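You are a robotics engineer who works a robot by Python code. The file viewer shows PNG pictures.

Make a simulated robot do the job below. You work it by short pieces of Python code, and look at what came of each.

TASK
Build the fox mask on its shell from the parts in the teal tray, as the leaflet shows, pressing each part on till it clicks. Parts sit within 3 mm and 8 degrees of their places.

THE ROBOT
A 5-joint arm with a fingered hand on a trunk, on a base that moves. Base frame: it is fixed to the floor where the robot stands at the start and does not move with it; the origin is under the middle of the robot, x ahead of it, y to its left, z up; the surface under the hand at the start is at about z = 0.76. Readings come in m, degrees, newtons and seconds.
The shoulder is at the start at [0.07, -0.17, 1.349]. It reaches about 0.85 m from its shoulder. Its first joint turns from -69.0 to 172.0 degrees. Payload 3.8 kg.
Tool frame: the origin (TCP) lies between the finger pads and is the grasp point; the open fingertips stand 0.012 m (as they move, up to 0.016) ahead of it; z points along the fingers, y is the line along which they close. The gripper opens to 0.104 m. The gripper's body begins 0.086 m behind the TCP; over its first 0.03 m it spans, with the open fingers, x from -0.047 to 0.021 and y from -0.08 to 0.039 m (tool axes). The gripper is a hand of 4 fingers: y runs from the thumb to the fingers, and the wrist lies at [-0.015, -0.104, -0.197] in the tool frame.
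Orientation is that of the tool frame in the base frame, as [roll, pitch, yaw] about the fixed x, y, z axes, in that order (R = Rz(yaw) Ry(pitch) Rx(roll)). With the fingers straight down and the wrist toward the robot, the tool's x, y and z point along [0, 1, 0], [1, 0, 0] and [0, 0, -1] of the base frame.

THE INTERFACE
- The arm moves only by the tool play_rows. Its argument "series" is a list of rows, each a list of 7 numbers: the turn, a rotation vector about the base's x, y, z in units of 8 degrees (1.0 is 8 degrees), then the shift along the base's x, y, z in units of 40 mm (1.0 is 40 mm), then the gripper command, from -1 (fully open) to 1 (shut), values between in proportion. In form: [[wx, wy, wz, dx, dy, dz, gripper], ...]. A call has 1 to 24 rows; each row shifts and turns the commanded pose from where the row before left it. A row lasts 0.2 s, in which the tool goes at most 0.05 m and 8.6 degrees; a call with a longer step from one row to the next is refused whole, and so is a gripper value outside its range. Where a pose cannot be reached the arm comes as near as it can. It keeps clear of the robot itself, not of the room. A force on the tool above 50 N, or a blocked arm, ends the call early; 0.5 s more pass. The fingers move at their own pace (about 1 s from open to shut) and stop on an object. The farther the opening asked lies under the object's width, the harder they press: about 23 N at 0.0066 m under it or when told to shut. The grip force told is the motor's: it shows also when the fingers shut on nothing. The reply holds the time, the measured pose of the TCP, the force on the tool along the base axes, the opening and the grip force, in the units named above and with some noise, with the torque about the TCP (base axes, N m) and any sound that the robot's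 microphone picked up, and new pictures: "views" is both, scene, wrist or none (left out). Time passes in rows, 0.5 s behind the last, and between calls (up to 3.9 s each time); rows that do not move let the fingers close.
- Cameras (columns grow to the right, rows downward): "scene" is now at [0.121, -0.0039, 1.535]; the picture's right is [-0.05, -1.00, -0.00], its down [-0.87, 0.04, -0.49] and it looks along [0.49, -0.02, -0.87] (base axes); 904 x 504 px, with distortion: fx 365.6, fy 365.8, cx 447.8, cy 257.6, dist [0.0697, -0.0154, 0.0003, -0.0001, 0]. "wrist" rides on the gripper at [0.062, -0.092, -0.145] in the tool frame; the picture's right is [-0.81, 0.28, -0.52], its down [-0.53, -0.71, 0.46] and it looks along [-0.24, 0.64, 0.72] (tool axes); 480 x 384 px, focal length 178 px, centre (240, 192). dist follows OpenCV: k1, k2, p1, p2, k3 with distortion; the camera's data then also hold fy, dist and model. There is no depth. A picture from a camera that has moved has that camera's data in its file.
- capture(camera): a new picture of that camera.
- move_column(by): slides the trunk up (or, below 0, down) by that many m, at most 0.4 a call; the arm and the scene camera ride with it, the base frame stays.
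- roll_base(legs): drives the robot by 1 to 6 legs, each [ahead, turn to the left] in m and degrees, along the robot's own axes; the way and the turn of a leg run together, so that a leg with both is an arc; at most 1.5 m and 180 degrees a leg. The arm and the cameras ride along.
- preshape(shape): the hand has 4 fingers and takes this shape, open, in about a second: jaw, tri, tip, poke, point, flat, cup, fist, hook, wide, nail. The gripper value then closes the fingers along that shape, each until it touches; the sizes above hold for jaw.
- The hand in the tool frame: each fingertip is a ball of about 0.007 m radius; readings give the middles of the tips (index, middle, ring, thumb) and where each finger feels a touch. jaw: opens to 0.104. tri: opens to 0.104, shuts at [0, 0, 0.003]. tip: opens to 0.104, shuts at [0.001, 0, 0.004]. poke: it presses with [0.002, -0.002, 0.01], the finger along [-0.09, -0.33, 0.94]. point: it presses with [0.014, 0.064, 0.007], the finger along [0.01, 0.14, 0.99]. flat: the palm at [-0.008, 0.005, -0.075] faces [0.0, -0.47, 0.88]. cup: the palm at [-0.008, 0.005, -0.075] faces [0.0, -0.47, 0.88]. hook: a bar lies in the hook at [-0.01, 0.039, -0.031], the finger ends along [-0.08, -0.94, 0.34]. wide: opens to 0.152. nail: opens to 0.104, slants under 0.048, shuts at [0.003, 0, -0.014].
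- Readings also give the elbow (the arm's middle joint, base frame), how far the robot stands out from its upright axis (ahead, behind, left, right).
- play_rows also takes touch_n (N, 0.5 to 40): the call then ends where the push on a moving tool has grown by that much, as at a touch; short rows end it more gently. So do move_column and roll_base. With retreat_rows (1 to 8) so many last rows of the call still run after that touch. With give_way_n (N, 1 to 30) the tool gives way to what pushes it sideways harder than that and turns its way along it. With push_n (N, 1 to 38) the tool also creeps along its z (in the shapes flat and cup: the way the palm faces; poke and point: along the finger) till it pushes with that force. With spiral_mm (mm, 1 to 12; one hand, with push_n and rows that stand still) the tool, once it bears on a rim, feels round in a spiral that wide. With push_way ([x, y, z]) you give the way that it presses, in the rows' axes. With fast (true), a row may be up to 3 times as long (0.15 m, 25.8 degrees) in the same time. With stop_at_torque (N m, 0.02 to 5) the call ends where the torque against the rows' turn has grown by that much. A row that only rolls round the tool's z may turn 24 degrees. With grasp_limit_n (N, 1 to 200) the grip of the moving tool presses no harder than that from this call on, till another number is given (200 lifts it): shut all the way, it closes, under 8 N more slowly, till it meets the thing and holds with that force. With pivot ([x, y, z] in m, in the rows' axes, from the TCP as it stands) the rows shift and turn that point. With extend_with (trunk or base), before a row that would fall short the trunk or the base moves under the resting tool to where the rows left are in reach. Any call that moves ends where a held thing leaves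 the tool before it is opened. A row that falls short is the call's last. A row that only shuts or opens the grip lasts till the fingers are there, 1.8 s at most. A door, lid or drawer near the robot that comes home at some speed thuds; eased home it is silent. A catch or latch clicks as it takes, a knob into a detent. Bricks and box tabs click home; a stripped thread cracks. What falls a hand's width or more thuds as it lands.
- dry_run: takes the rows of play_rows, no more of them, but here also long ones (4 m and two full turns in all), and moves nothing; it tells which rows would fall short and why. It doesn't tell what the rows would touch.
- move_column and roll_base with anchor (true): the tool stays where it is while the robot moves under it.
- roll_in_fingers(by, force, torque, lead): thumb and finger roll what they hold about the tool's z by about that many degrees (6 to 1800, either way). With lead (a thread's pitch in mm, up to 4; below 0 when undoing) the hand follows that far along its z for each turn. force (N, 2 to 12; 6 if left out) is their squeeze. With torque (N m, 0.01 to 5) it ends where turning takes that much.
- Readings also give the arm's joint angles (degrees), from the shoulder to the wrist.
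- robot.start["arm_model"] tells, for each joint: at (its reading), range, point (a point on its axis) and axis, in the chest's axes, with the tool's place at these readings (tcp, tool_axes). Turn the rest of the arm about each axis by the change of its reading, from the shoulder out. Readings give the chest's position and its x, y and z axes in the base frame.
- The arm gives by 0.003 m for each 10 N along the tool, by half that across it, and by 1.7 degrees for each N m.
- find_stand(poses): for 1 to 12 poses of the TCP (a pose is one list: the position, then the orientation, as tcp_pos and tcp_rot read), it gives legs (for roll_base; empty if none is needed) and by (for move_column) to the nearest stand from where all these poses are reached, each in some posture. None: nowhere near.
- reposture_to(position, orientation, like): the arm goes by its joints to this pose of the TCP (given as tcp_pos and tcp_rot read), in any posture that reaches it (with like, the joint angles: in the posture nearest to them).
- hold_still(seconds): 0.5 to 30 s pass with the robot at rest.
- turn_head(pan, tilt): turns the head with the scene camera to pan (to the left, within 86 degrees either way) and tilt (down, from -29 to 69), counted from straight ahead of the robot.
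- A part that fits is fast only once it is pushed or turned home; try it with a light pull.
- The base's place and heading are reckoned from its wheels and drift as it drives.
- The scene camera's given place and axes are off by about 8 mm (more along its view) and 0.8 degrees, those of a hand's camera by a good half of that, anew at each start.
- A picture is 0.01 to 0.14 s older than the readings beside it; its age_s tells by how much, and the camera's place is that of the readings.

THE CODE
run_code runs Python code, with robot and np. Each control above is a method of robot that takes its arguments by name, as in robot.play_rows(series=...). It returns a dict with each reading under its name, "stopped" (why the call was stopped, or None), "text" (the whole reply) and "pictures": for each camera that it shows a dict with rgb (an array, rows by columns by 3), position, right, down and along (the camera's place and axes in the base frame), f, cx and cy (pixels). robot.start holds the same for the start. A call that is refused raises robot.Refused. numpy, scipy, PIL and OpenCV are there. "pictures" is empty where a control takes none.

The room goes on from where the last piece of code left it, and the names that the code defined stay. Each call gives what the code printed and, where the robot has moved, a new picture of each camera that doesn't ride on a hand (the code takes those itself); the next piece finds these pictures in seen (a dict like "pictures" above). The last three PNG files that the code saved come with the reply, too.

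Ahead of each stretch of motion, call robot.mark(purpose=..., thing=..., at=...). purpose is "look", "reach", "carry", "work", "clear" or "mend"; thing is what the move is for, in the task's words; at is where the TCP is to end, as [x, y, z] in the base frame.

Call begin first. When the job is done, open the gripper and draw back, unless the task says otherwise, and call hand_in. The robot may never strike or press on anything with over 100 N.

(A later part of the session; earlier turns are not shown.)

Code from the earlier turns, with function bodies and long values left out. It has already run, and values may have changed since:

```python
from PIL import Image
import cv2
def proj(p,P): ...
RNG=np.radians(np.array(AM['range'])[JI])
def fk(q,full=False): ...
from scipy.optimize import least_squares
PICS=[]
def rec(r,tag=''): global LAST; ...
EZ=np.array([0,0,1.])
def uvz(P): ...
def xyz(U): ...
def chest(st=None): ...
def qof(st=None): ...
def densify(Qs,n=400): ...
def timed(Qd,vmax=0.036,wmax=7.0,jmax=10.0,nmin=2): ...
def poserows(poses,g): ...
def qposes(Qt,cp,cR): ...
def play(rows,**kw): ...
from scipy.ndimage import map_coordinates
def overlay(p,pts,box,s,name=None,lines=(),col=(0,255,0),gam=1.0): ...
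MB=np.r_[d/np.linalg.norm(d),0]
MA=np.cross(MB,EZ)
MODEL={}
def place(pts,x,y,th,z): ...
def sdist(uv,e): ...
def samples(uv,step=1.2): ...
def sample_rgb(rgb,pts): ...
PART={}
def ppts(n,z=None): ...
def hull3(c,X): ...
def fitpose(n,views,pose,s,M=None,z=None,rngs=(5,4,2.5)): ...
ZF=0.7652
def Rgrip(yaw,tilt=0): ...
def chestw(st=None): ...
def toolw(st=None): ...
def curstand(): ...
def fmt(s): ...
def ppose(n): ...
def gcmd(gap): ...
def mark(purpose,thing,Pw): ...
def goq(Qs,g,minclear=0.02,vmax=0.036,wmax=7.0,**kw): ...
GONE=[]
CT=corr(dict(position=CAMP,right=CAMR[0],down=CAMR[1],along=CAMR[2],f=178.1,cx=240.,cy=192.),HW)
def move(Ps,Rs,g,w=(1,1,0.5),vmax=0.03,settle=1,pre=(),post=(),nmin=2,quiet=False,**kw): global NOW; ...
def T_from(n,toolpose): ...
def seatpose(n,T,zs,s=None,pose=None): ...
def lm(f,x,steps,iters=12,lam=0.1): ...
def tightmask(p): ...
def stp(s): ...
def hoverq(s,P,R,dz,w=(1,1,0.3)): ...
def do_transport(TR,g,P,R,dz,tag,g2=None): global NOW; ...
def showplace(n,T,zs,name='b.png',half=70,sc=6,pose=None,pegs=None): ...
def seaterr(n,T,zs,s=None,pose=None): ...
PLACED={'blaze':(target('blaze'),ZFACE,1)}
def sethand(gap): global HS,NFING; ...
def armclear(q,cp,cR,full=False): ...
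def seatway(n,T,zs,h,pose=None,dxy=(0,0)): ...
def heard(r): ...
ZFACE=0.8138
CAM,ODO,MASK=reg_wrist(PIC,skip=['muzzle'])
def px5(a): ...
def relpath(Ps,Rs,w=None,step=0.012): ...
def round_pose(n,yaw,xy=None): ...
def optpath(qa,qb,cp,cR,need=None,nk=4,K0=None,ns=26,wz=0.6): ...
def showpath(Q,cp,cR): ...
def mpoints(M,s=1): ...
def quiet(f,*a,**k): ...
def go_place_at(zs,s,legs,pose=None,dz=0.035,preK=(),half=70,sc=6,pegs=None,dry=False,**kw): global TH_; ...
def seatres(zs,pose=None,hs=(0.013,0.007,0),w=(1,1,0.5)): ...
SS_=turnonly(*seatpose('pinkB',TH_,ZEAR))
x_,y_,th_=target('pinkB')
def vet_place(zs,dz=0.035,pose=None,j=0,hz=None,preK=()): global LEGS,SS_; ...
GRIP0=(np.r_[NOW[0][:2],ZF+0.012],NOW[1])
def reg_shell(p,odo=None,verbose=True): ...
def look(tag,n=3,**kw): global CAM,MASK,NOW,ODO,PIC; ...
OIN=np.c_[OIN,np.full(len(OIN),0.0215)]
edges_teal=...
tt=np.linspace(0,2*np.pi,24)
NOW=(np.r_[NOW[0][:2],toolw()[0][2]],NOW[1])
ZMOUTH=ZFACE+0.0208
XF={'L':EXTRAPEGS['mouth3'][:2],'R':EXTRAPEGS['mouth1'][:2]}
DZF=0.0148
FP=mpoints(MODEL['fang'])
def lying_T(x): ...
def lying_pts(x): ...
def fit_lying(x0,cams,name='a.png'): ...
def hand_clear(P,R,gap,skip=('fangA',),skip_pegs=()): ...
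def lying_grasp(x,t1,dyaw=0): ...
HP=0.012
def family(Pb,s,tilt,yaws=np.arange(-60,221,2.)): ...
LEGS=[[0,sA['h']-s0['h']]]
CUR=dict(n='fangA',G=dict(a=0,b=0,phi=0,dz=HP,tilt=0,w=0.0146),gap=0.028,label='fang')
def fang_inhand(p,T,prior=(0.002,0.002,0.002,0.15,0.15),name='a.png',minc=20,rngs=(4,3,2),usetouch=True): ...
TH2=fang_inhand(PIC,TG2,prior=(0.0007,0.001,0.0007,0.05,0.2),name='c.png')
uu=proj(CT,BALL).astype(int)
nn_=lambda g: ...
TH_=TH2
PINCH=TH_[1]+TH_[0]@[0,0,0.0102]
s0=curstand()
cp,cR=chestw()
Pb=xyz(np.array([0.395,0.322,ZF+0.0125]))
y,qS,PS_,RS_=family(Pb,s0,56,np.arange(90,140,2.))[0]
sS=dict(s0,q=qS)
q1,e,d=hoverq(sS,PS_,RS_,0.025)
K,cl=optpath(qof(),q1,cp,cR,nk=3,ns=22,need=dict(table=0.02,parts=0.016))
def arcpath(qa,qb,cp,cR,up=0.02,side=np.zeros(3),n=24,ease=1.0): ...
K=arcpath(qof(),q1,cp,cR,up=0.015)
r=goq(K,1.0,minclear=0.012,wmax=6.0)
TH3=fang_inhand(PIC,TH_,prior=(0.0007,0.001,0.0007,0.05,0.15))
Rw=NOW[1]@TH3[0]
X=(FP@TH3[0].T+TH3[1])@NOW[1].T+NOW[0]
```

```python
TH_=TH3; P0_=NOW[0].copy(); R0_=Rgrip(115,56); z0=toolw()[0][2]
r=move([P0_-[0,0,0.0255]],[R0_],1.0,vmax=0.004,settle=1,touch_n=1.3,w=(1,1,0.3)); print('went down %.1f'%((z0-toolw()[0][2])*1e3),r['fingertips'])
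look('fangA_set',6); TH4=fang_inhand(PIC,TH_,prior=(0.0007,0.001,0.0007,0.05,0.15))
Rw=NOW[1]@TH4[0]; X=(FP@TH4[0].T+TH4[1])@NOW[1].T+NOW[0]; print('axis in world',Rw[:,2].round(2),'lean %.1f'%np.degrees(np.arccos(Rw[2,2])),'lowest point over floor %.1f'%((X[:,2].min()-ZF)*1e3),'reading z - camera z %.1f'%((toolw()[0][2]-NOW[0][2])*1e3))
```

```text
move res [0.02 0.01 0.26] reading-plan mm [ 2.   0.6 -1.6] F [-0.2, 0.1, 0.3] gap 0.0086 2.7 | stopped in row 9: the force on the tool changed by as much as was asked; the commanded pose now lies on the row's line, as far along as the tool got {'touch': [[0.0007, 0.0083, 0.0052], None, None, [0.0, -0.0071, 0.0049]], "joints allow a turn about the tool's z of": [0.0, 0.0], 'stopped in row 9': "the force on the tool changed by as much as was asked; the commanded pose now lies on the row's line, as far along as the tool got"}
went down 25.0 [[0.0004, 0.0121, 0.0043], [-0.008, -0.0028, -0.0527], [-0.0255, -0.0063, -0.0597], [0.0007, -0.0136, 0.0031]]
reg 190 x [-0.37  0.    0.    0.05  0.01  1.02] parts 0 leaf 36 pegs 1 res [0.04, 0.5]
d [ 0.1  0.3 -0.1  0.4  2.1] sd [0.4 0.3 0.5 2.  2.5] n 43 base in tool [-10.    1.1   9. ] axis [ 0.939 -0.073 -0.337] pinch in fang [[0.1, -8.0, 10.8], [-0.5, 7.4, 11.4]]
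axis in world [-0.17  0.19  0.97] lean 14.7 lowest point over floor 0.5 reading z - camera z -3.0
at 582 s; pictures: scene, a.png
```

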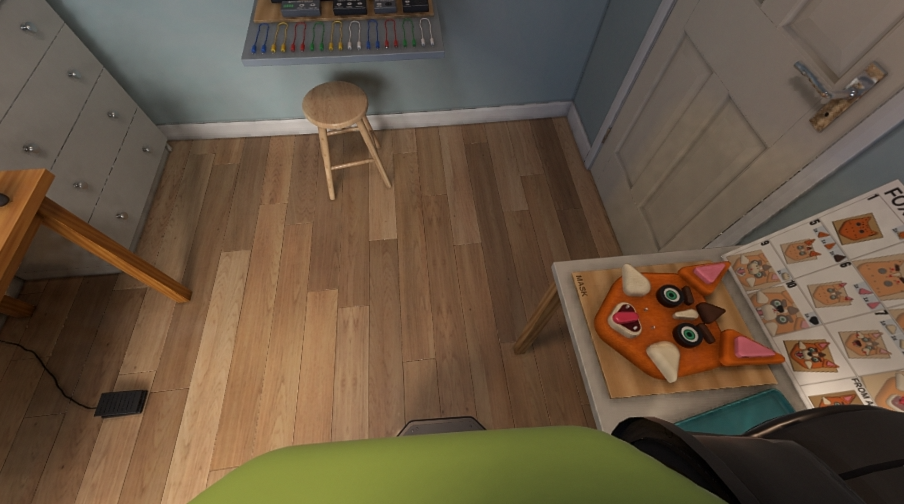

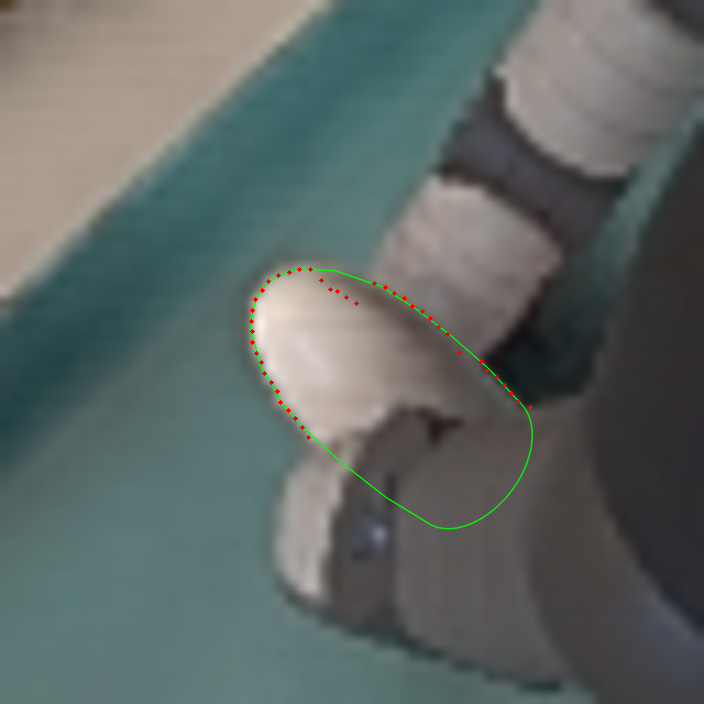

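```python
r=play([[0]*6+[gcmd(0.032)]]*3); print(r['finger_gap'],r.get('touch'),heard(r))
GONE.remove('fangA'); look('fangA_stood',8); Xb=NOW[0]+NOW[1]@TH4[1]; PART['fangA'].update(x=Xb[0],y=Xb[1])
x_,e_,E_=fitpose('fangA',[PIC['id']],ppose('fangA'),1,rngs=(5,3,2.5)); print((x_[:2]-Xb[:2])*1e3,e_,len(E_[PIC['id']])) if PIC['id'] in E_ else print('none')
uu=proj(CAM,ppts('fangA').mean(0)).astype(int); overlay(CAM,[],(uu[0]-35,uu[1]-35,uu[0]+35,uu[1]+35),10,'a.png',lines=[hull3(CAM,ppts('fangA'))],gam=0.7)
```

```text
0.0298 None 
reg 191 x [-0.35 -0.03 -0.02  0.05  0.01  1.09] parts 0 leaf 36 pegs 1 res [0.04, 0.59]
Traceback (most recent call last):
  File "code300", line 3, in <module>
    x_,e_,E_=fitpose('fangA',[PIC['id']],ppose('fangA'),1,rngs=(5,3,2.5)); print((x_[:2]-Xb[:2])*1e3,e_,len(E_[PIC['id']])) if PIC['id'] in E_ else print('none')
             ~~~~~~~^^^^^^^^^^^^^^^^^^^^^^^^^^^^^^^^^^^^^^^^^^^^^^^^^^^^^
  File "code33", line 14, in fitpose
    X=place(pts,*x,z); E={i:edges_teal(C[i],proj(C[i],X),rg,VM[i]) for i in views if visible(C[i],X,VM[i])}
                                                                                             ~^^^
KeyError: 191
at 584 s; pictures: scene
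```

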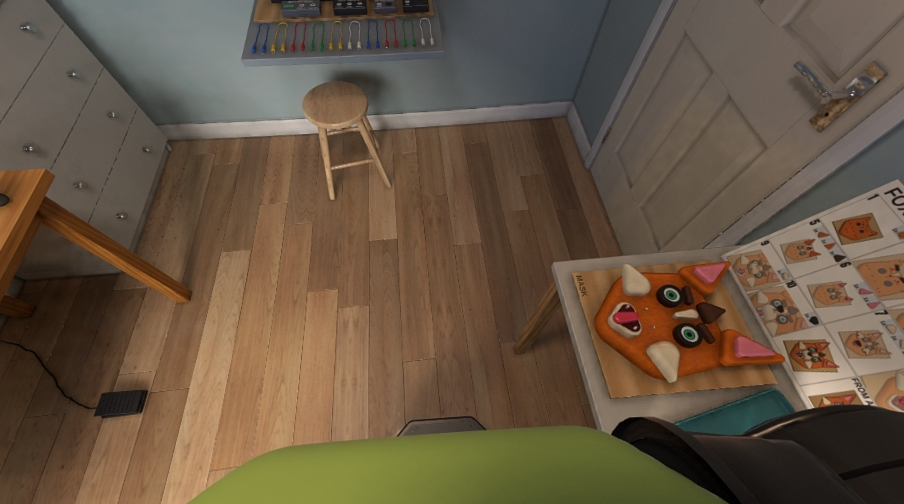

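```python
look('fangA_stood2',8)
def fit_standing(n,name='a.png',rngs=(5,3,2),minc=20):
    x=np.array(ppose(n)[:2]); X=lambda x:FP+np.r_[x,ZF]
    for rg in rngs:
        E=edges_teal(CAM,proj(CAM,X(x)),rg,MASK)
        x,r,sd=lm(lambda x:np.tanh(sdist(proj(CAM,X(x)),E)/0.8)*2,x,[1e-4,1e-4])
    print('moved mm',((x-ppose(n)[:2])*1e3).round(2),'n',len(E),'res %.2f'%np.median(np.abs(sdist(proj(CAM,X(x)),E))),'uv',uvz(np.r_[x,0]).round(4))
    uu=proj(CAM,X(x)).mean(0).astype(int); bx=(uu[0]-35,uu[1]-35,uu[0]+35,uu[1]+35); im=overlay(CAM,[],bx,10,lines=[hull3(CAM,X(x))],gam=0.7)
    for a in E: cv2.circle(im,tuple(np.round((a-bx[:2]+.5)*10-.5).astype(int).tolist()),2,(255,0,0),-1)
    Image.fromarray(im).save(name); return x
xy_=fit_standing('fangA')
```

```text
reg 192 x [-0.08  0.03 -0.01  0.05  0.01  1.1 ] parts 0 leaf 36 pegs 1 res [0.05, 0.62]
moved mm [-1.35 -1.64] n 25 res 0.10 uv [0.3975 0.32   0.    ]
at 584 s; pictures: a.png
```

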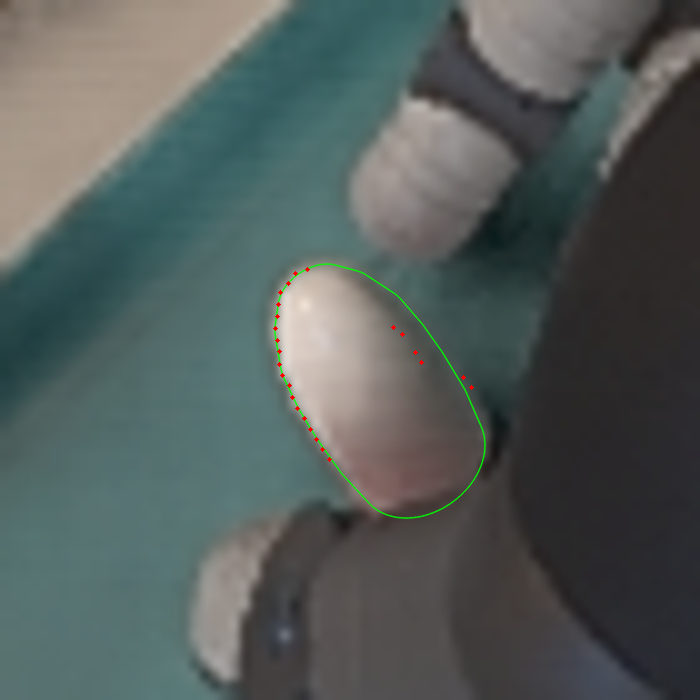

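```python
PART['fangA'].update(x=xy_[0],y=xy_[1]); BALL=np.array([0.0008,-0.0005,0.0037]); s0=curstand(); Ps=[];Rs=[]; yp=115
for t in np.linspace(56,0,9)[1:]:
    Pb=np.r_[xy_,ZF+0.0118+0.002*np.sin(np.pi*t/56)]; y,q,P_,R__=min(family(Pb,s0,t,np.arange(100,190,2.)),key=lambda a:abs(a[0]-yp)); yp=y; Ps.append(P_); Rs.append(R__); print('t%.0f y%.0f'%(t,y),np.degrees(q).round(),hand_clear(P_,R__,0.03,skip=()),hand_clear(P_,R__,0.03))
Qs,e,cp,cR=relpath(Ps,Rs,(1,1,0.3)); Qd=densify(Qs,120)
dev=[np.linalg.norm((cR@(fk(q)[0]+fk(q)[1]@BALL)+cp)[:2]-xy_)*1e3 for q in Qd]; print('max off-axis mm %.1f'%max(dev),'end residual',e.round(2))
assert max(dev)<3.5
mark('mend','fang',Ps[-1]); r=move(Ps,Rs,gcmd(0.030),w=(1,1,0.3),vmax=0.02,settle=1); print(r.get('touch'))
look('fangA_around2',6); xy_=fit_standing('fangA'); print('fang in tool',((np.r_[xy_,ZF]-NOW[0])@NOW[1]*1e3).round(1),[r['fingertips'][j] for j in(0,3)],'reading z - camera z %.1f'%((toolw()[0][2]-NOW[0][2])*1e3))
```

```text
t49 y120 [-39.  31.  42.  57.  90.] 6.1 fangA#1 / 15.6 floor#13 26.3 rim#0 / 15.6 floor#13
t42 y125 [-45.  34.  53.  47.  86.] 6.2 fangA#1 / 24.4 floor#13 24.9 rim#0 / 24.4 floor#13
t35 y130 [-49.  36.  62.  38.  80.] 6.2 fangA#1 / 30.3 floor#8 23.5 rim#0 / 30.3 floor#8
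t28 y135 [-52.  38.  69.  30.  74.] 6.1 fangA#1 / 31.7 fangA#10 22.2 rim#0 / 33.6 floor#8
t21 y141 [-54.  40.  74.  23.  67.] 6.2 fangA#1 / 30.6 fangA#10 20.2 rim#3 / 36.1 floor#8
t14 y148 [-55.  41.  79.  17.  59.] 6.2 fangA#1 / 29.6 fangA#10 17.7 rim#3 / 37.7 floor#8
t7 y155 [-56.  41.  82.  12.  49.] 6.2 fangA#1 / 28.1 fangA#10 15.5 rim#3 / 38.5 floor#8
t0 y164 [-56.  41.  85.  10.  37.] 6.2 fangA#1 / 27.3 fangA#10 13.8 rim#3 / 38.5 floor#8
max off-axis mm 2.6 end residual [ 0.01 -0.02 -0.11]
move res [ 0.01 -0.02 -0.11] reading-plan mm [-1.8  0.7 -2.4] F [0.3, -0.1, 0.0] gap 0.0286 0.1 |  {"joints allow a turn about the tool's z of": [0.0, 0.0]}
None
reg 193 x [ 0.95  1.01 -0.03  0.03 -0.02  0.32] parts 0 leaf 0 pegs 1 res [0.04]
moved mm [1.28 1.75] n 36 res 0.11 uv [0.3982 0.3221 0.    ]
fang in tool [-0.2  0.3 14.5] [[-0.0005, 0.0221, 0.0039], [0.0, -0.0247, 0.003]] reading z - camera z -1.4
at 587 s; pictures: scene, a.png
```

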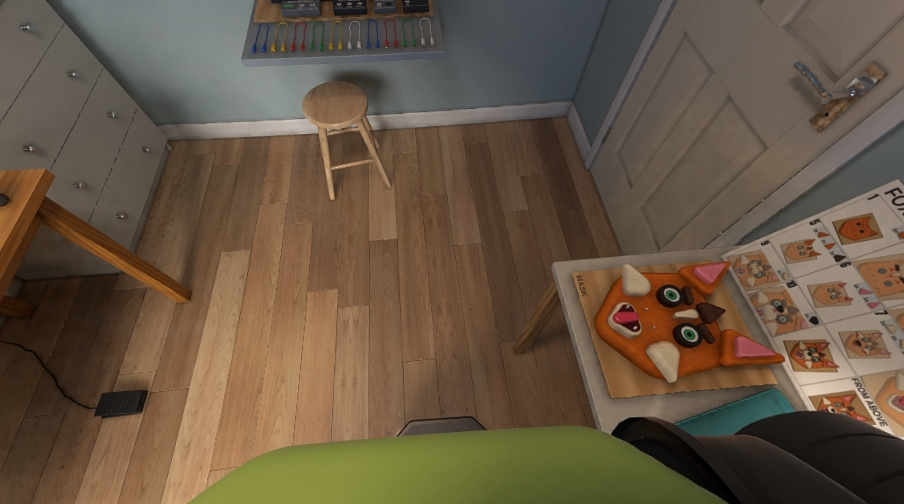

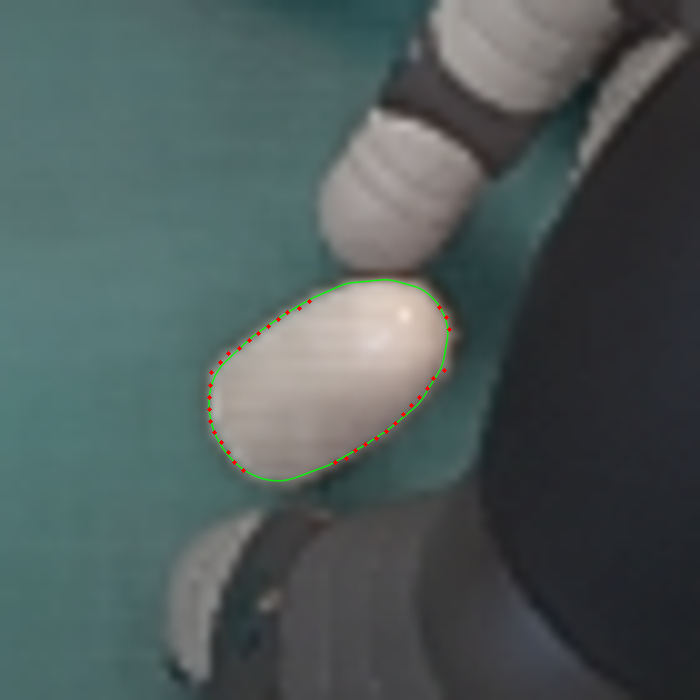

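```python
PART['fangA'].update(x=xy_[0],y=xy_[1])
def fang_grip2(n,k,force=3,lift=0.04):
    global TH_,GRIP0,IG_
    HP_=HP; zz=(NOW[0][2]+toolw()[0][2])/2-NOW[0][2]; T0=T_from(n,(NOW[0]+[0,0,zz],NOW[1]))
    r=play([[0]*6+[1.0]]*3,grasp_limit_n=force); print('grip',r['finger_gap'],r['gripper_force'],r.get('mean force'),r.get('touch'),[r['fingertips'][j] for j in(0,3)],r['stopped'] or '')
    look(n+'_grip',5,skip=[n]); p1=PIC; p1['moved']=(n,); GRIP0=NOW; IG_=p1['id']; assert r.get('touch') and r['touch'][0] and r['touch'][3]
    T1=fang_inhand(p1,T0,prior=(0.002,0.002,0.0005,0.01,0.01),name='b.png')
    GONE.append(n); mark('carry',CUR['label'],np.r_[XF[k],ZMOUTH+DZF])
    r=move([NOW[0]+[0,0,lift]],[NOW[1]],1.0,vmax=0.010,settle=0,w=(1,1,0.1)); look(n+'_lift',6)
    assert not r['stopped'] and r.get('touch'),'lost the part'
    TH_=fang_inhand(PIC,T1,prior=(0.001,0.001,0.0005,0.03,0.06))
CUR.update(G=dict(a=0,b=0,phi=0,dz=DZF,tilt=0,w=0.0146)); fang_grip2('fangA','L')
```

```text
grip 0.007 2.7 [0.04, 0.03, 0.2] [[0.0008, 0.0073, 0.004], None, None, [0.0009, -0.008, 0.0046]] [[0.0011, 0.0122, 0.0046], [-0.0004, -0.0145, 0.0041]] 
reg 194 x [ 1.61  1.9  -0.05  0.05 -0.03  0.59] parts 0 leaf 0 pegs 1 res [0.08]
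d [ 0.3 -2.   0.4 -0.4 -0.1] sd [0.2 0.3 0.4 0.5 0.5] n 45 base in tool [ 0.2 -1.6 14.2] axis [-0.007 -0.006 -1.   ] pinch in fang [[-3.3, -8.3, 10.2], [3.5, 5.4, 9.7]]
move res [-0.06  0.21 13.72] reading-plan mm [-0.3  0.1 -1.1] F [-0.1, -0.7, 0.6] gap 0.0069 3.1 |  {'touch': [[0.0002, 0.0067, 0.005], None, None, [0.001, -0.0077, 0.0041]], "joints allow a turn about the tool's z of": [0.0, 0.0]}
reg 195 x [-0.45 -2.06 -0.32 -0.01  0.01 -0.09] parts 0 leaf 2 pegs 0 res [0.06]
d [ 0.3 -0.1  0.5 -1.3  2.2] sd [0.2 0.3 0.4 1.1 1. ] n 44 base in tool [ 0.2 -1.2 14.7] axis [ 0.017 -0.043 -0.999] pinch in fang [[-3.7, -7.4, 9.3], [3.2, 5.2, 10.9]]
at 590 s; pictures: scene, b.png, a.png
```

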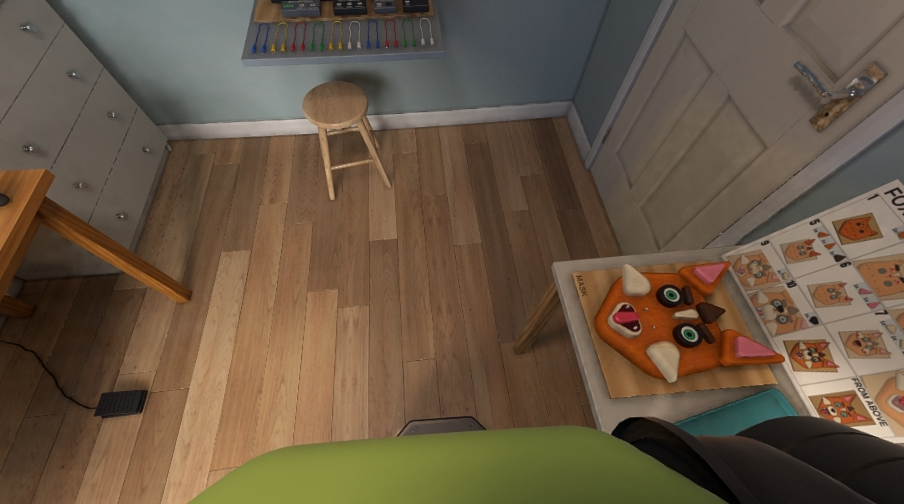

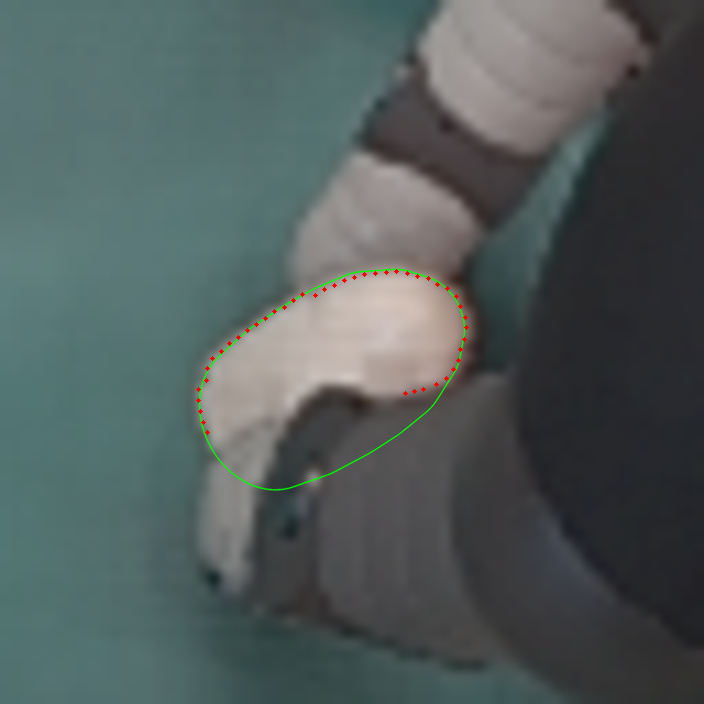

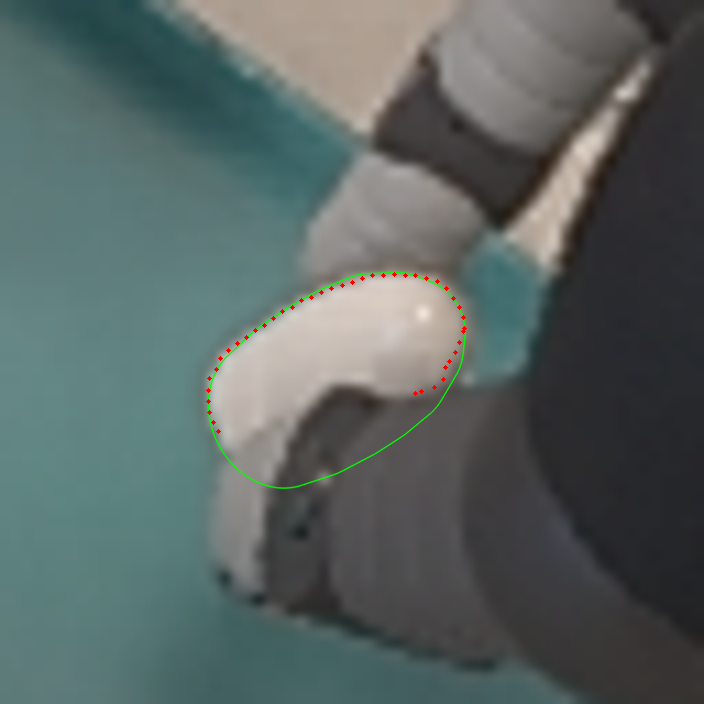

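```python
_tm=tightmask
def tightmask2(p): return cv2.erode(_tm(p).astype(np.uint8),np.ones((3,3),np.uint8))
def fang_fit(p,T,**kw):
    global tightmask
    tightmask=tightmask2
    try: return fang_inhand(p,T,**kw)
    finally: tightmask=_tm
T1=fang_fit(PICS[IG_],T_from('fangA',(GRIP0[0]-[0,0,0.0007],GRIP0[1])),prior=(0.003,0.003,0.0004,0.005,0.005),name=None)
TH_=fang_fit(PIC,T1,prior=(0.001,0.001,0.0004,0.015,0.015)); TL_=TH_; IL_=PIC['id']
PART['fangA']['s']=1; POSE=round_pose('fangA',62,xy=XF['L']); WROT=(1,1,0.15)
TR=vet_place(ZMOUTH,pose=POSE,hz=1.40,dz=0.03); print(fmt(SS_),LEGS)
if TR['A']: showpath([qof()]+list(TR['A']),*chestw())
if TR['B']: showpath([TR['qc']]+list(TR['B']),*stp(SS_))
```

```text
d [-0.3  0.5  0.3 -0.1 -0.1] sd [0.2 0.3 0.4 0.3 0.3] n 42 base in tool [ 0.3 -1.9 14. ] axis [-0.004  0.002 -1.   ] pinch in fang [[-3.4, -8.5, 10.0], [3.3, 5.2, 9.4]]
d [ 0.3 -0.2  0.5 -0.5  0.5] sd [0.2 0.3 0.4 0.7 0.7] n 41 base in tool [ 0.5 -2.  14.5] axis [ 0.    -0.009 -1.   ] pinch in fang [[-4.1, -7.8, 9.4], [2.9, 4.8, 10.5]]
turn only: u -0.010 v 0.245 h 80 hz 1.40 gz 1.15 gxy 0.00 q [-12.  34.  92. -93. 111.] clear 0.044
residual seat [ 0.03  0.08 -0.25] hover [-0.74 -1.81  1.04] [-13.  37.  98. -98. 111.]
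carry q [-52.  63. 113. -53.  90.] sweep 0.033 knots 6 6 len [158.  49.] legs [[0.0, 10.51]] | u -0.010 v 0.245 h 80 hz 1.40 gz 0.00 gxy 0.00 q [-12.  34.  92. -93. 111.]
first leg {'table': 0.025, 'shell': 0.052, 'parts': 0.035, 'shelf': 0.134, 'leaf': 0.263, 'wall': 0.389}
sweep 0.033
last leg {'table': 0.084, 'shell': 0.041, 'parts': 0.018, 'shelf': 0.211, 'leaf': 0.285, 'wall': 0.423}
u -0.010 v 0.245 h 80 hz 1.40 gz 0.00 gxy 0.00 q [-12.  34.  92. -93. 111.] [[0, np.float64(10.513516303332167)]]
    [0.398 0.323 0.82 ] lean 0 {'table': 25}
    [0.408 0.345 0.865] lean 17 {}
    [0.421 0.368 0.883] lean 28 {}
    [0.434 0.391 0.887] lean 25 {}
    [0.447 0.414 0.885] lean 19 {'parts': 46}
    [0.46  0.433 0.884] lean 14 {'parts': 35}
    [0.471 0.449 0.887] lean 10 {'parts': 35}
    [0.471 0.449 0.887] lean 10 {'parts': 35}
    [0.426 0.533 0.887] lean 10 {'shell': 49, 'parts': 33}
    [0.443 0.55  0.903] lean 11 {'parts': 46}
    [0.455 0.564 0.91 ] lean 11 {}
    [0.459 0.576 0.913] lean 10 {}
    [0.453 0.587 0.91 ] lean 8 {'parts': 50}
    [0.438 0.597 0.901] lean 5 {'parts': 38}
    [0.418 0.608 0.879] lean 1 {'shell': 41, 'parts': 18}
    [0.418 0.608 0.879] lean 1 {'shell': 41, 'parts': 18}
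at 590 s; pictures: a.png
```

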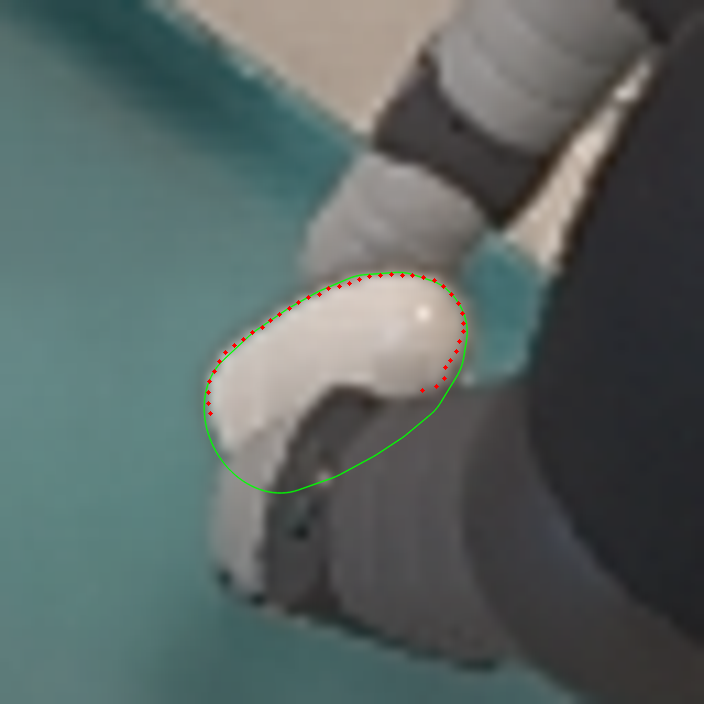

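```python
TH_=(TL_[0],np.array([0.0005,-0.0011,0.0142])); TL_=TH_
def go_over(zs,s,legs,pose,dz=0.03):
    n=CUR['n']; TR=go_place_at(zs,s,legs,pose=pose,dz=dz,dry=True); P,R=seatpose(n,TH_,zs,pose=pose); mark('carry',CUR['label'],P)
    do_transport(TR,1.0,P,R,dz,n+'_place'); look(n+'_over',6,parts=False); print(LAST['finger_gap'],LAST['gripper_force'],LAST.get('touch'),[LAST['fingertips'][j] for j in(0,3)])
    showplace(n,TH_,zs,pose=pose,half=50,sc=8); seaterr(n,TH_,zs,pose=pose)
go_over(ZMOUTH,SS_,LEGS,POSE)
uu=proj(CT,BALL).astype(int); bx=(uu[0]-25,uu[1]-25,uu[0]+25,uu[1]+25)
Image.fromarray(np.hstack([overlay(dict(CT,rgb=PICS[i]['rgb']),[],bx,14,lines=[hull3(CT,FP@TH_[0].T+TH_[1])],gam=0.7) for i in(IL_,PIC['id'])])).save('a.png')
```

```text
residual seat [ 0.06  0.16 -0.5 ] hover [-0.7  -1.71  0.99] [-13.  36.  98. -98. 111.]
carry q [-52.  63. 113. -53.  90.] sweep 0.033 knots 6 6 len [158.  49.] legs [[0.0, 10.51]] | u -0.010 v 0.245 h 80 hz 1.40 gz 0.00 gxy 0.00 q [-11.  34.  92. -93. 111.]
first leg {'table': 0.026, 'shell': 0.052, 'parts': 0.035, 'shelf': 0.134, 'leaf': 0.263, 'wall': 0.389}
err mm [ 0.9 -0.6 -0.9] deg [-0.07 -0.02  0.15] dq [ 0. -0. -0.  0. -0.] rows 21 
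scene reg n 28 e 0.07 shift mm -2.0 -4.3 deg 0.12 | stand u -0.012 v 0.241 h 80.1
residual at the target [-0.04 -0.1   0.03]
err mm [-0.4 -0.9  1. ] deg [ 0.24 -0.22 -0.26] dq [-0.1  0.1  0.5 -0.3  0.5] rows 12 
reg 197 x [ 1.29 -0.76  0.15 -0.05 -0.03  0.29] parts 0 leaf 90 pegs 1 res [0.04, 0.03]
shell reg 197 x [ 0.28  0.54 -0.08 -0.04  0.    0.59] ['ringB', 'browA', 'blaze', 'tri', 'cheekA', 'pinkB'] leaf 90 pegs 0 res [0.21, 0.04]
0.0069 2.9 [[-0.0001, 0.0078, 0.0051], None, None, [0.0015, -0.008, 0.0039]] [[0.0011, 0.0122, 0.0046], [-0.0004, -0.0145, 0.0041]]
seat error mm (up,left,z) [ 1.55 -1.1  32.03] deg (about up,left,z) [ 0.2 -2.2  0.9]
at 599 s; pictures: scene, b.png, a.png
```

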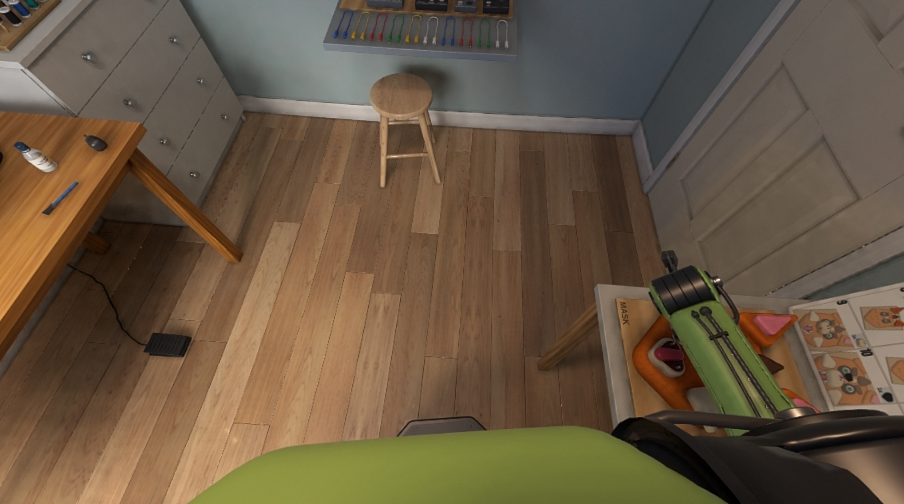

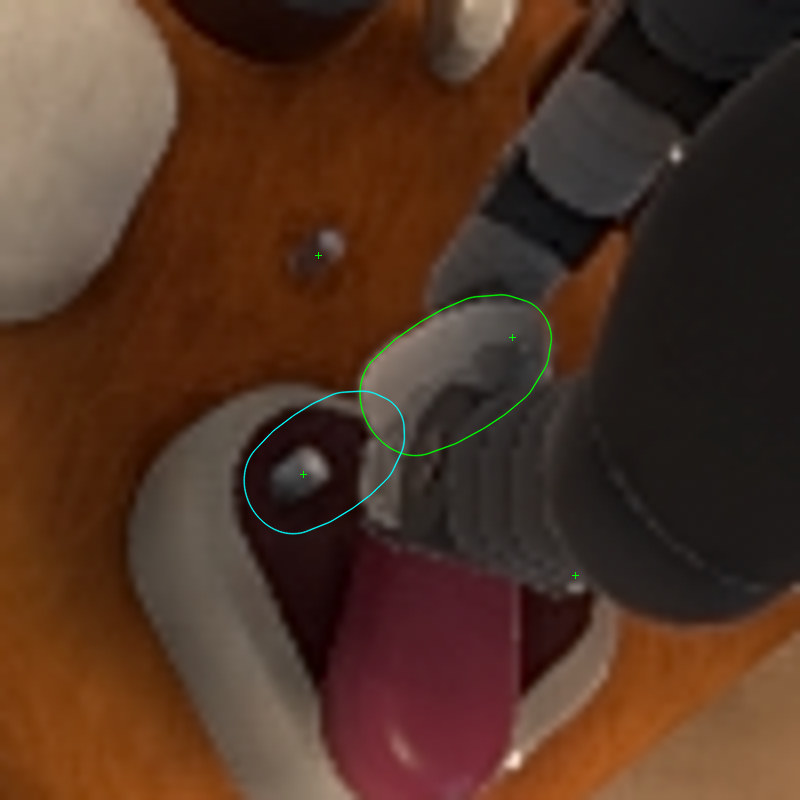

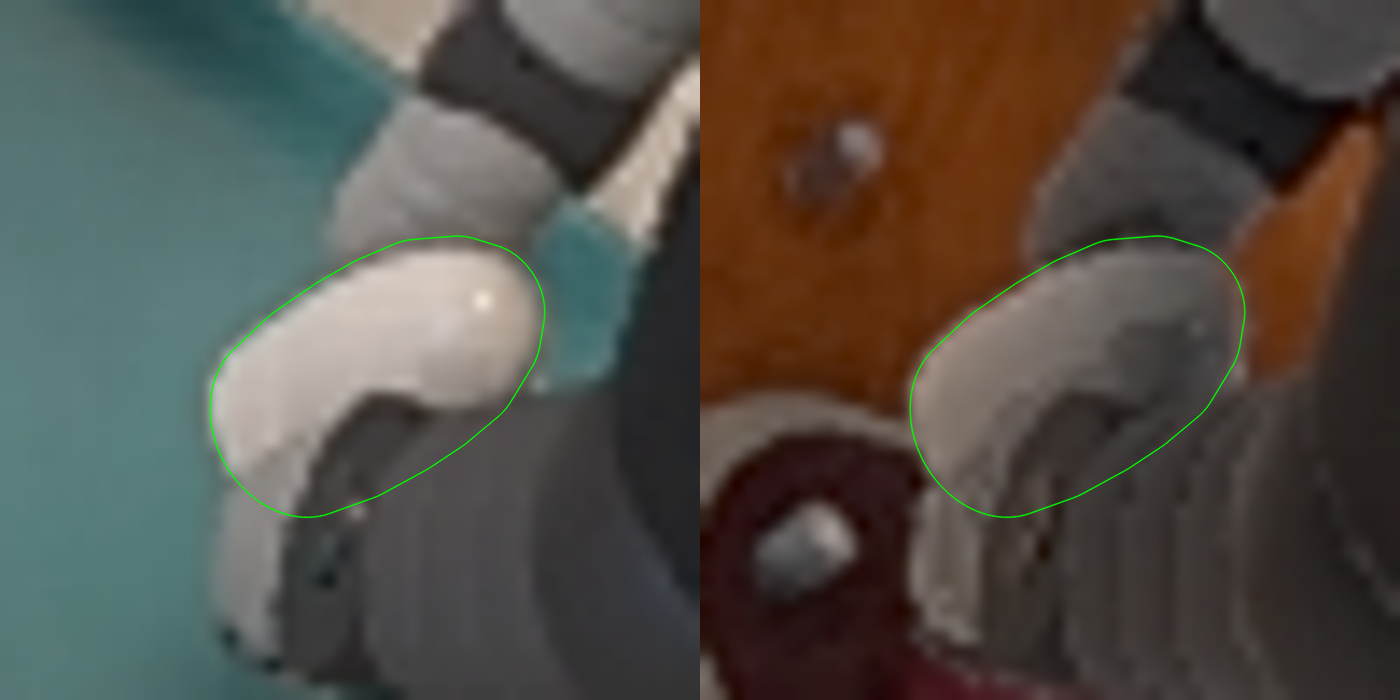

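```python
def fang_insert(pose,touch=2.0,deep=0.001):
    n=CUR['n']; W=[seatway(n,TH_,ZMOUTH,h,pose) for h in(0.013,-deep)]; mark('work',CUR['label'],W[1][0]+[0,0,deep])
    r=move([w[0] for w in W],[w[1] for w in W],1.0,vmax=0.003,touch_n=touch,settle=1); print([r['fingertips'][j] for j in(0,3)])
    look(n+'_seat',5,parts=False); seaterr(n,TH_,ZMOUTH,pose=pose); print('reading z - camera z %.1f'%((toolw()[0][2]-NOW[0][2])*1e3))
    uu=proj(CT,BALL).astype(int); bx=(uu[0]-28,uu[1]-28,uu[0]+28,uu[1]+28)
    a=overlay(dict(CT,rgb=PIC['rgb']),[],bx,13,lines=[hull3(CT,FP@TH_[0].T+TH_[1])],gam=0.6)
    b=overlay(CAM,[],bx,13,lines=[(hull3(CAM,FP+np.r_[pose[:2],ZMOUTH+h_]),col) for h_,col in((0,(0,255,255)),(0.008,(255,255,0)))],gam=0.6); Image.fromarray(np.hstack([a,b])).save('a.png'); return r
seatres(ZMOUTH,pose=POSE,w=WROT); r=fang_insert(POSE)
```

```text
h 0.013 residual (up,left,z) [-0.  -0.6  1.4] [-12.  35.  94. -95. 110.]
h 0.007 residual (up,left,z) [-0.  -0.2  0.6] [-11.  35.  93. -94. 111.]
h 0 residual (up,left,z) [ 0.   0.2 -0.5] [-11.  34.  91. -93. 111.]
move res [ 0.08  0.21 -0.65] reading-plan mm [ 0.8 -0.2  7.1] F [-0.7, 0.3, 0.9] gap 0.007 3.3 | stopped in row 11: the force on the tool changed by as much as was asked; the commanded pose now lies on the row's line, as far along as the tool got {'touch': [[-0.0001, 0.0073, 0.0051], None, None, [-0.0001, -0.0075, 0.0041]], "joints allow a turn about the tool's z of": [0.0, -30.0], 'stopped in row 11': "the force on the tool changed by as much as was asked; the commanded pose now lies on the row's line, as far along as the tool got"}
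[[0.0011, 0.0122, 0.0046], [-0.0006, -0.0134, 0.0039]]
reg 198 x [-0.18  0.32 -0.03  0.02  0.01 -0.1 ] parts 0 leaf 83 pegs 0 res [0.02]
shell reg 198 x [-0.43 -0.07  0.05  0.04  0.04  0.33] ['ringB', 'browA', 'blaze', 'tri', 'cheekA', 'pinkB'] leaf 83 pegs 0 res [0.24, 0.03]
seat error mm (up,left,z) [ 0.37 -0.06  8.1 ] deg (about up,left,z) [-0.1 -0.4  0.7]
reading z - camera z -2.0
at 602 s; pictures: scene, a.png
```

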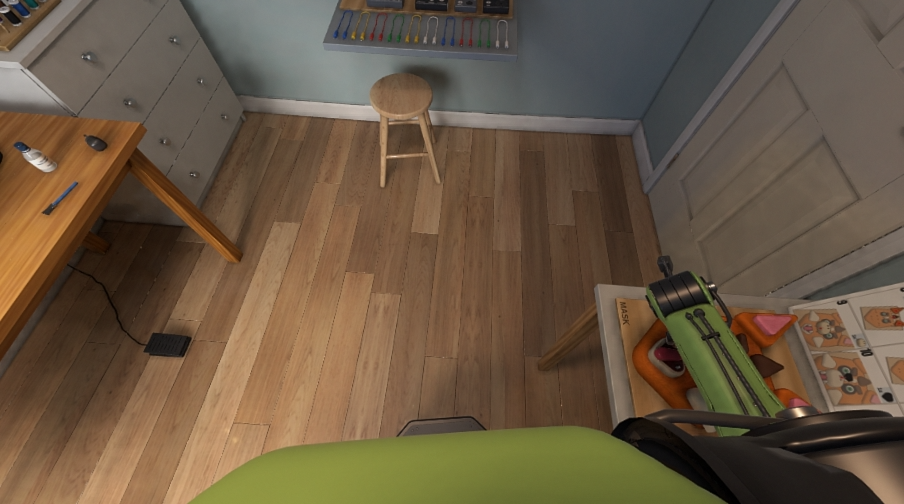

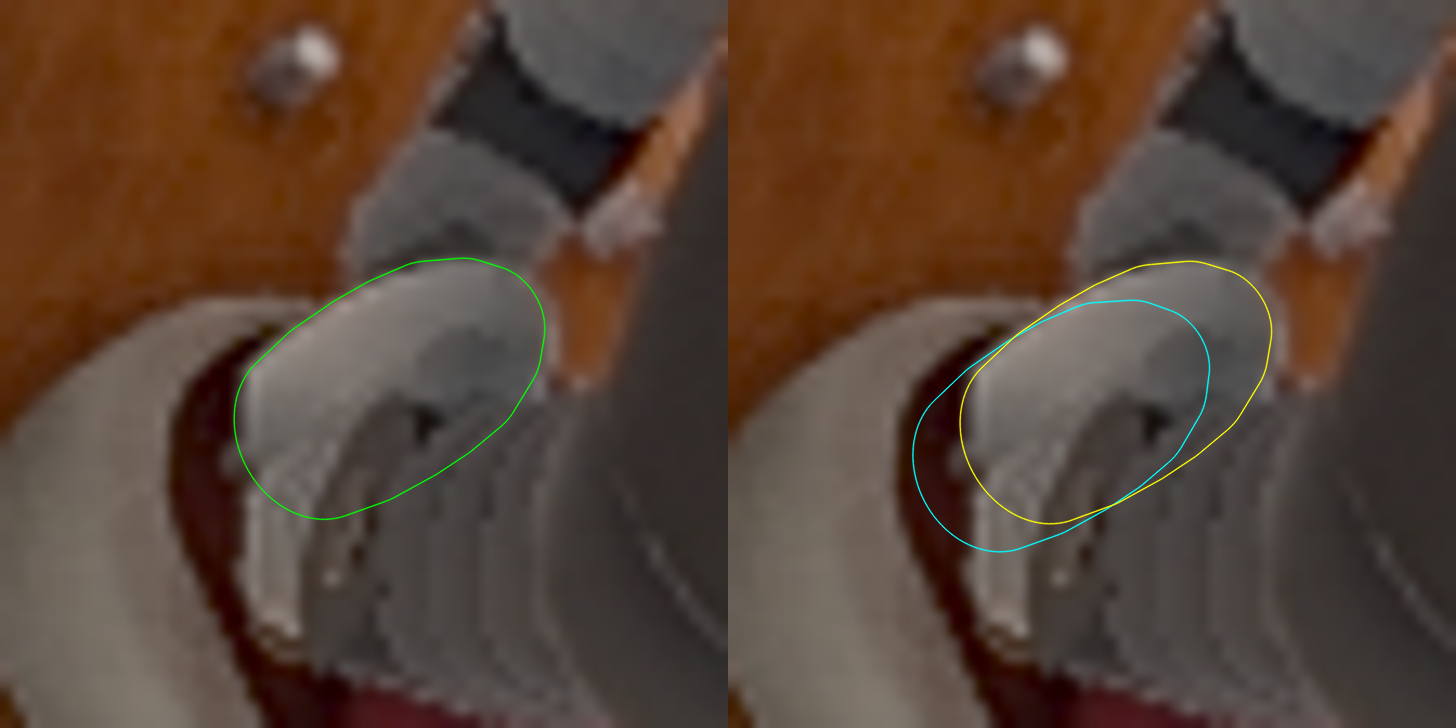

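```python
PM_,ZM_=PLACED['mouth'][0],ZFACE-0.0007
OINW=place(OIN,*PM_,ZM_); MPTS=place(mpoints(MODEL['mouth']),*PM_,ZFACE)
def inlay_pts(c,m,rg=2.0):
    uv=proj(c,OINW); P0,n=samples(uv,1.0); t=np.arange(-rg-3,rg+3.01,0.25); pts=P0[:,None]+n[:,None]*t[None,:,None]; col=sample_rgb(c['rgb'],pts); ok=map_coordinates(m.astype(np.float32),[pts[...,1],pts[...,0]],order=0)>0; out=[]
    for i in range(len(P0)):
        ci=col[i,:6].mean(0); g=col[i,:,1]; j=int(np.argmax(np.gradient(g)*(np.abs(t)<=rg)))
        if j<9 or j+7>len(t) or not ok[i,j-9:j+7].all(): continue
        ci=col[i,j-9:j-5].mean(0); co=col[i,j+3:j+7].mean(0)
        if not((ci[0]+3)/(ci[1]+3)>1.9 and (co[0]+3)/(co[1]+3)<1.5 and co[1]>ci[1]+18 and ci[0]<co[0]): continue
        al=(g-ci[1])/(co[1]-ci[1]); k=np.nonzero((al[:-1]<0.5)&(al[1:]>=0.5))[0]; k=k[np.argmin(np.abs(k-j))]; out.append(P0[i]+n[i]*(t[k]+0.25*(0.5-al[k])/(al[k+1]-al[k])))
    return np.array(out)
def reg_inlay(c,m,dz=0.0):
    d=np.zeros(2); cam=lambda d:dict(c,position=c['position']+np.r_[d,dz])
    for rg in(2.5,1.5):
        E=inlay_pts(cam(d),m,rg); d,r,sd=lm(lambda d:np.r_[np.tanh(sdist(proj(cam(d),OINW),E)/0.4),d/0.003],d,[1e-4,1e-4])
    print('inlay n',len(E),'camera shift (up,left) mm',np.round([np.r_[d,0]@MA*1e3,np.r_[d,0]@MB*1e3],2),'res %.2f'%np.median(np.abs(sdist(proj(cam(d),OINW),E)))); return cam(d),E
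c197=reg_shell(PICS[197],PICS[197]['odo'],verbose=False)[0]; ims=[]
for c,i in((c197,197),(CAM,198)):
    c=dict(c,rgb=PICS[i]['rgb']); c2,E=reg_inlay(c,tightmask(PICS[i])); uu=proj(c2,np.r_[XF['L'],ZMOUTH+0.006]).astype(int); bx=(uu[0]-20,uu[1]-22,uu[0]+26,uu[1]+24)
    ln=[(np.c_[XF['L'][0]+0.0025*np.cos(tt),XF['L'][1]+0.0025*np.sin(tt),0*tt+z],col) for z,col in((ZMOUTH,(0,255,0)),(ZMOUTH+0.0075,(255,255,0)))]+[(OINW,(0,255,255))]
    if i==198: ln.append((hull3(c2,FP+np.r_[XF['L'],ZMOUTH+0.0083]),(255,0,255))); CI_=c2
    im=overlay(c2,[],bx,17,lines=ln,gam=0.5)
    for a in E: cv2.circle(im,tuple(np.round((a-bx[:2]+.5)*17-.5).astype(int).tolist()),2,(255,0,0),-1)
    ims.append(im)
Image.fromarray(np.hstack(ims)).save('a.png')
```

```text
inlay n 73 camera shift (up,left) mm [-0.32 -0.75] res 0.19
inlay n 45 camera shift (up,left) mm [-0.5  -1.11] res 0.15
at 602 s; pictures: a.png
```

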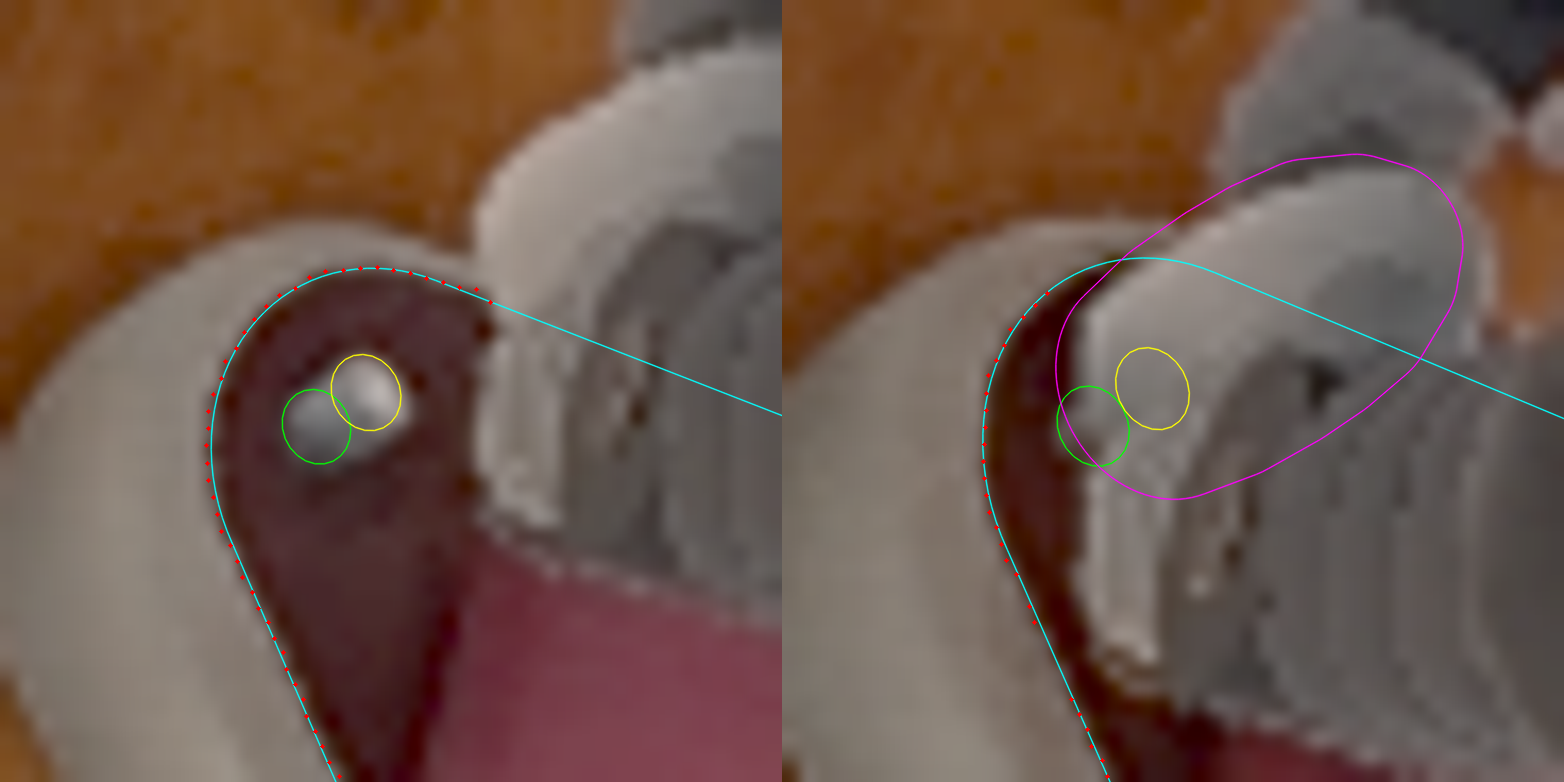

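```python
P0_,R0_=NOW[0].copy(),NOW[1].copy(); dx_=R0_[:,0]*[1,1,0]*0.00115; z0=toolw()[0][2]; mark('work','fang',P0_+dx_-EZ*0.007)
r=move([P0_+dx_+EZ*0.0006,P0_+dx_-EZ*0.0075],[R0_]*2,1.0,vmax=0.0015,touch_n=1.8,settle=1); print('went down %.1f'%((z0-toolw()[0][2])*1e3),[r['fingertips'][j] for j in(0,3)])
def fang_show(k,hs=(0,0.0083)):
    c2,E=reg_inlay(dict(CAM),tightmask(PIC)); uu=proj(c2,np.r_[XF[k],ZMOUTH+0.008]).astype(int); bx=(uu[0]-22,uu[1]-24,uu[0]+28,uu[1]+24)
    a=overlay(c2,[],bx,15,lines=[(OINW,(0,255,255))]+[(hull3(c2,FP+np.r_[XF[k],ZMOUTH+h_]),col) for h_,col in zip(hs,((0,255,0),(255,0,255)))],gam=0.5)
    b=overlay(dict(CT,rgb=PIC['rgb']),[],bx,15,lines=[hull3(CT,FP@TH_[0].T+TH_[1])],gam=0.5); Image.fromarray(np.hstack([a,b])).save('a.png')
look('fangA_seat2',5,parts=False); seaterr('fangA',TH_,ZMOUTH,pose=POSE); fang_show('L')
```

```text
move res [ 0.17  0.44 -1.34] reading-plan mm [0.8 1.9 4.5] F [-0.5, -0.4, -0.2] gap 0.007 2.5 | stopped in row 6: the force on the tool changed by as much as was asked; the commanded pose now lies on the row's line, as far along as the tool got {'touch': [[-0.0003, 0.0071, 0.0053], None, None, [-0.0004, -0.0077, 0.0056]], "joints allow a turn about the tool's z of": [0.0, -30.0], 'stopped in row 6': "the force on the tool changed by as much as was asked; the commanded pose now lies on the row's line, as far along as the tool got"}
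went down 1.0 [[0.0011, 0.0122, 0.0046], [0.0005, -0.0143, 0.0045]]
reg 199 x [ 0.57 -0.6   0.12  0.02  0.08 -0.69] parts 0 leaf 79 pegs 0 res [0.03]
shell reg 199 x [-0.13  0.22 -0.    0.03  0.1  -0.48] ['ringB', 'browA', 'blaze', 'tri', 'cheekA', 'pinkB'] leaf 79 pegs 0 res [0.22, 0.03]
seat error mm (up,left,z) [0.17 2.81 6.78] deg (about up,left,z) [-0.1 -0.1 -0.1]
inlay n 24 camera shift (up,left) mm [0.8  0.41] res 0.73
at 604 s; pictures: scene, a.png
```

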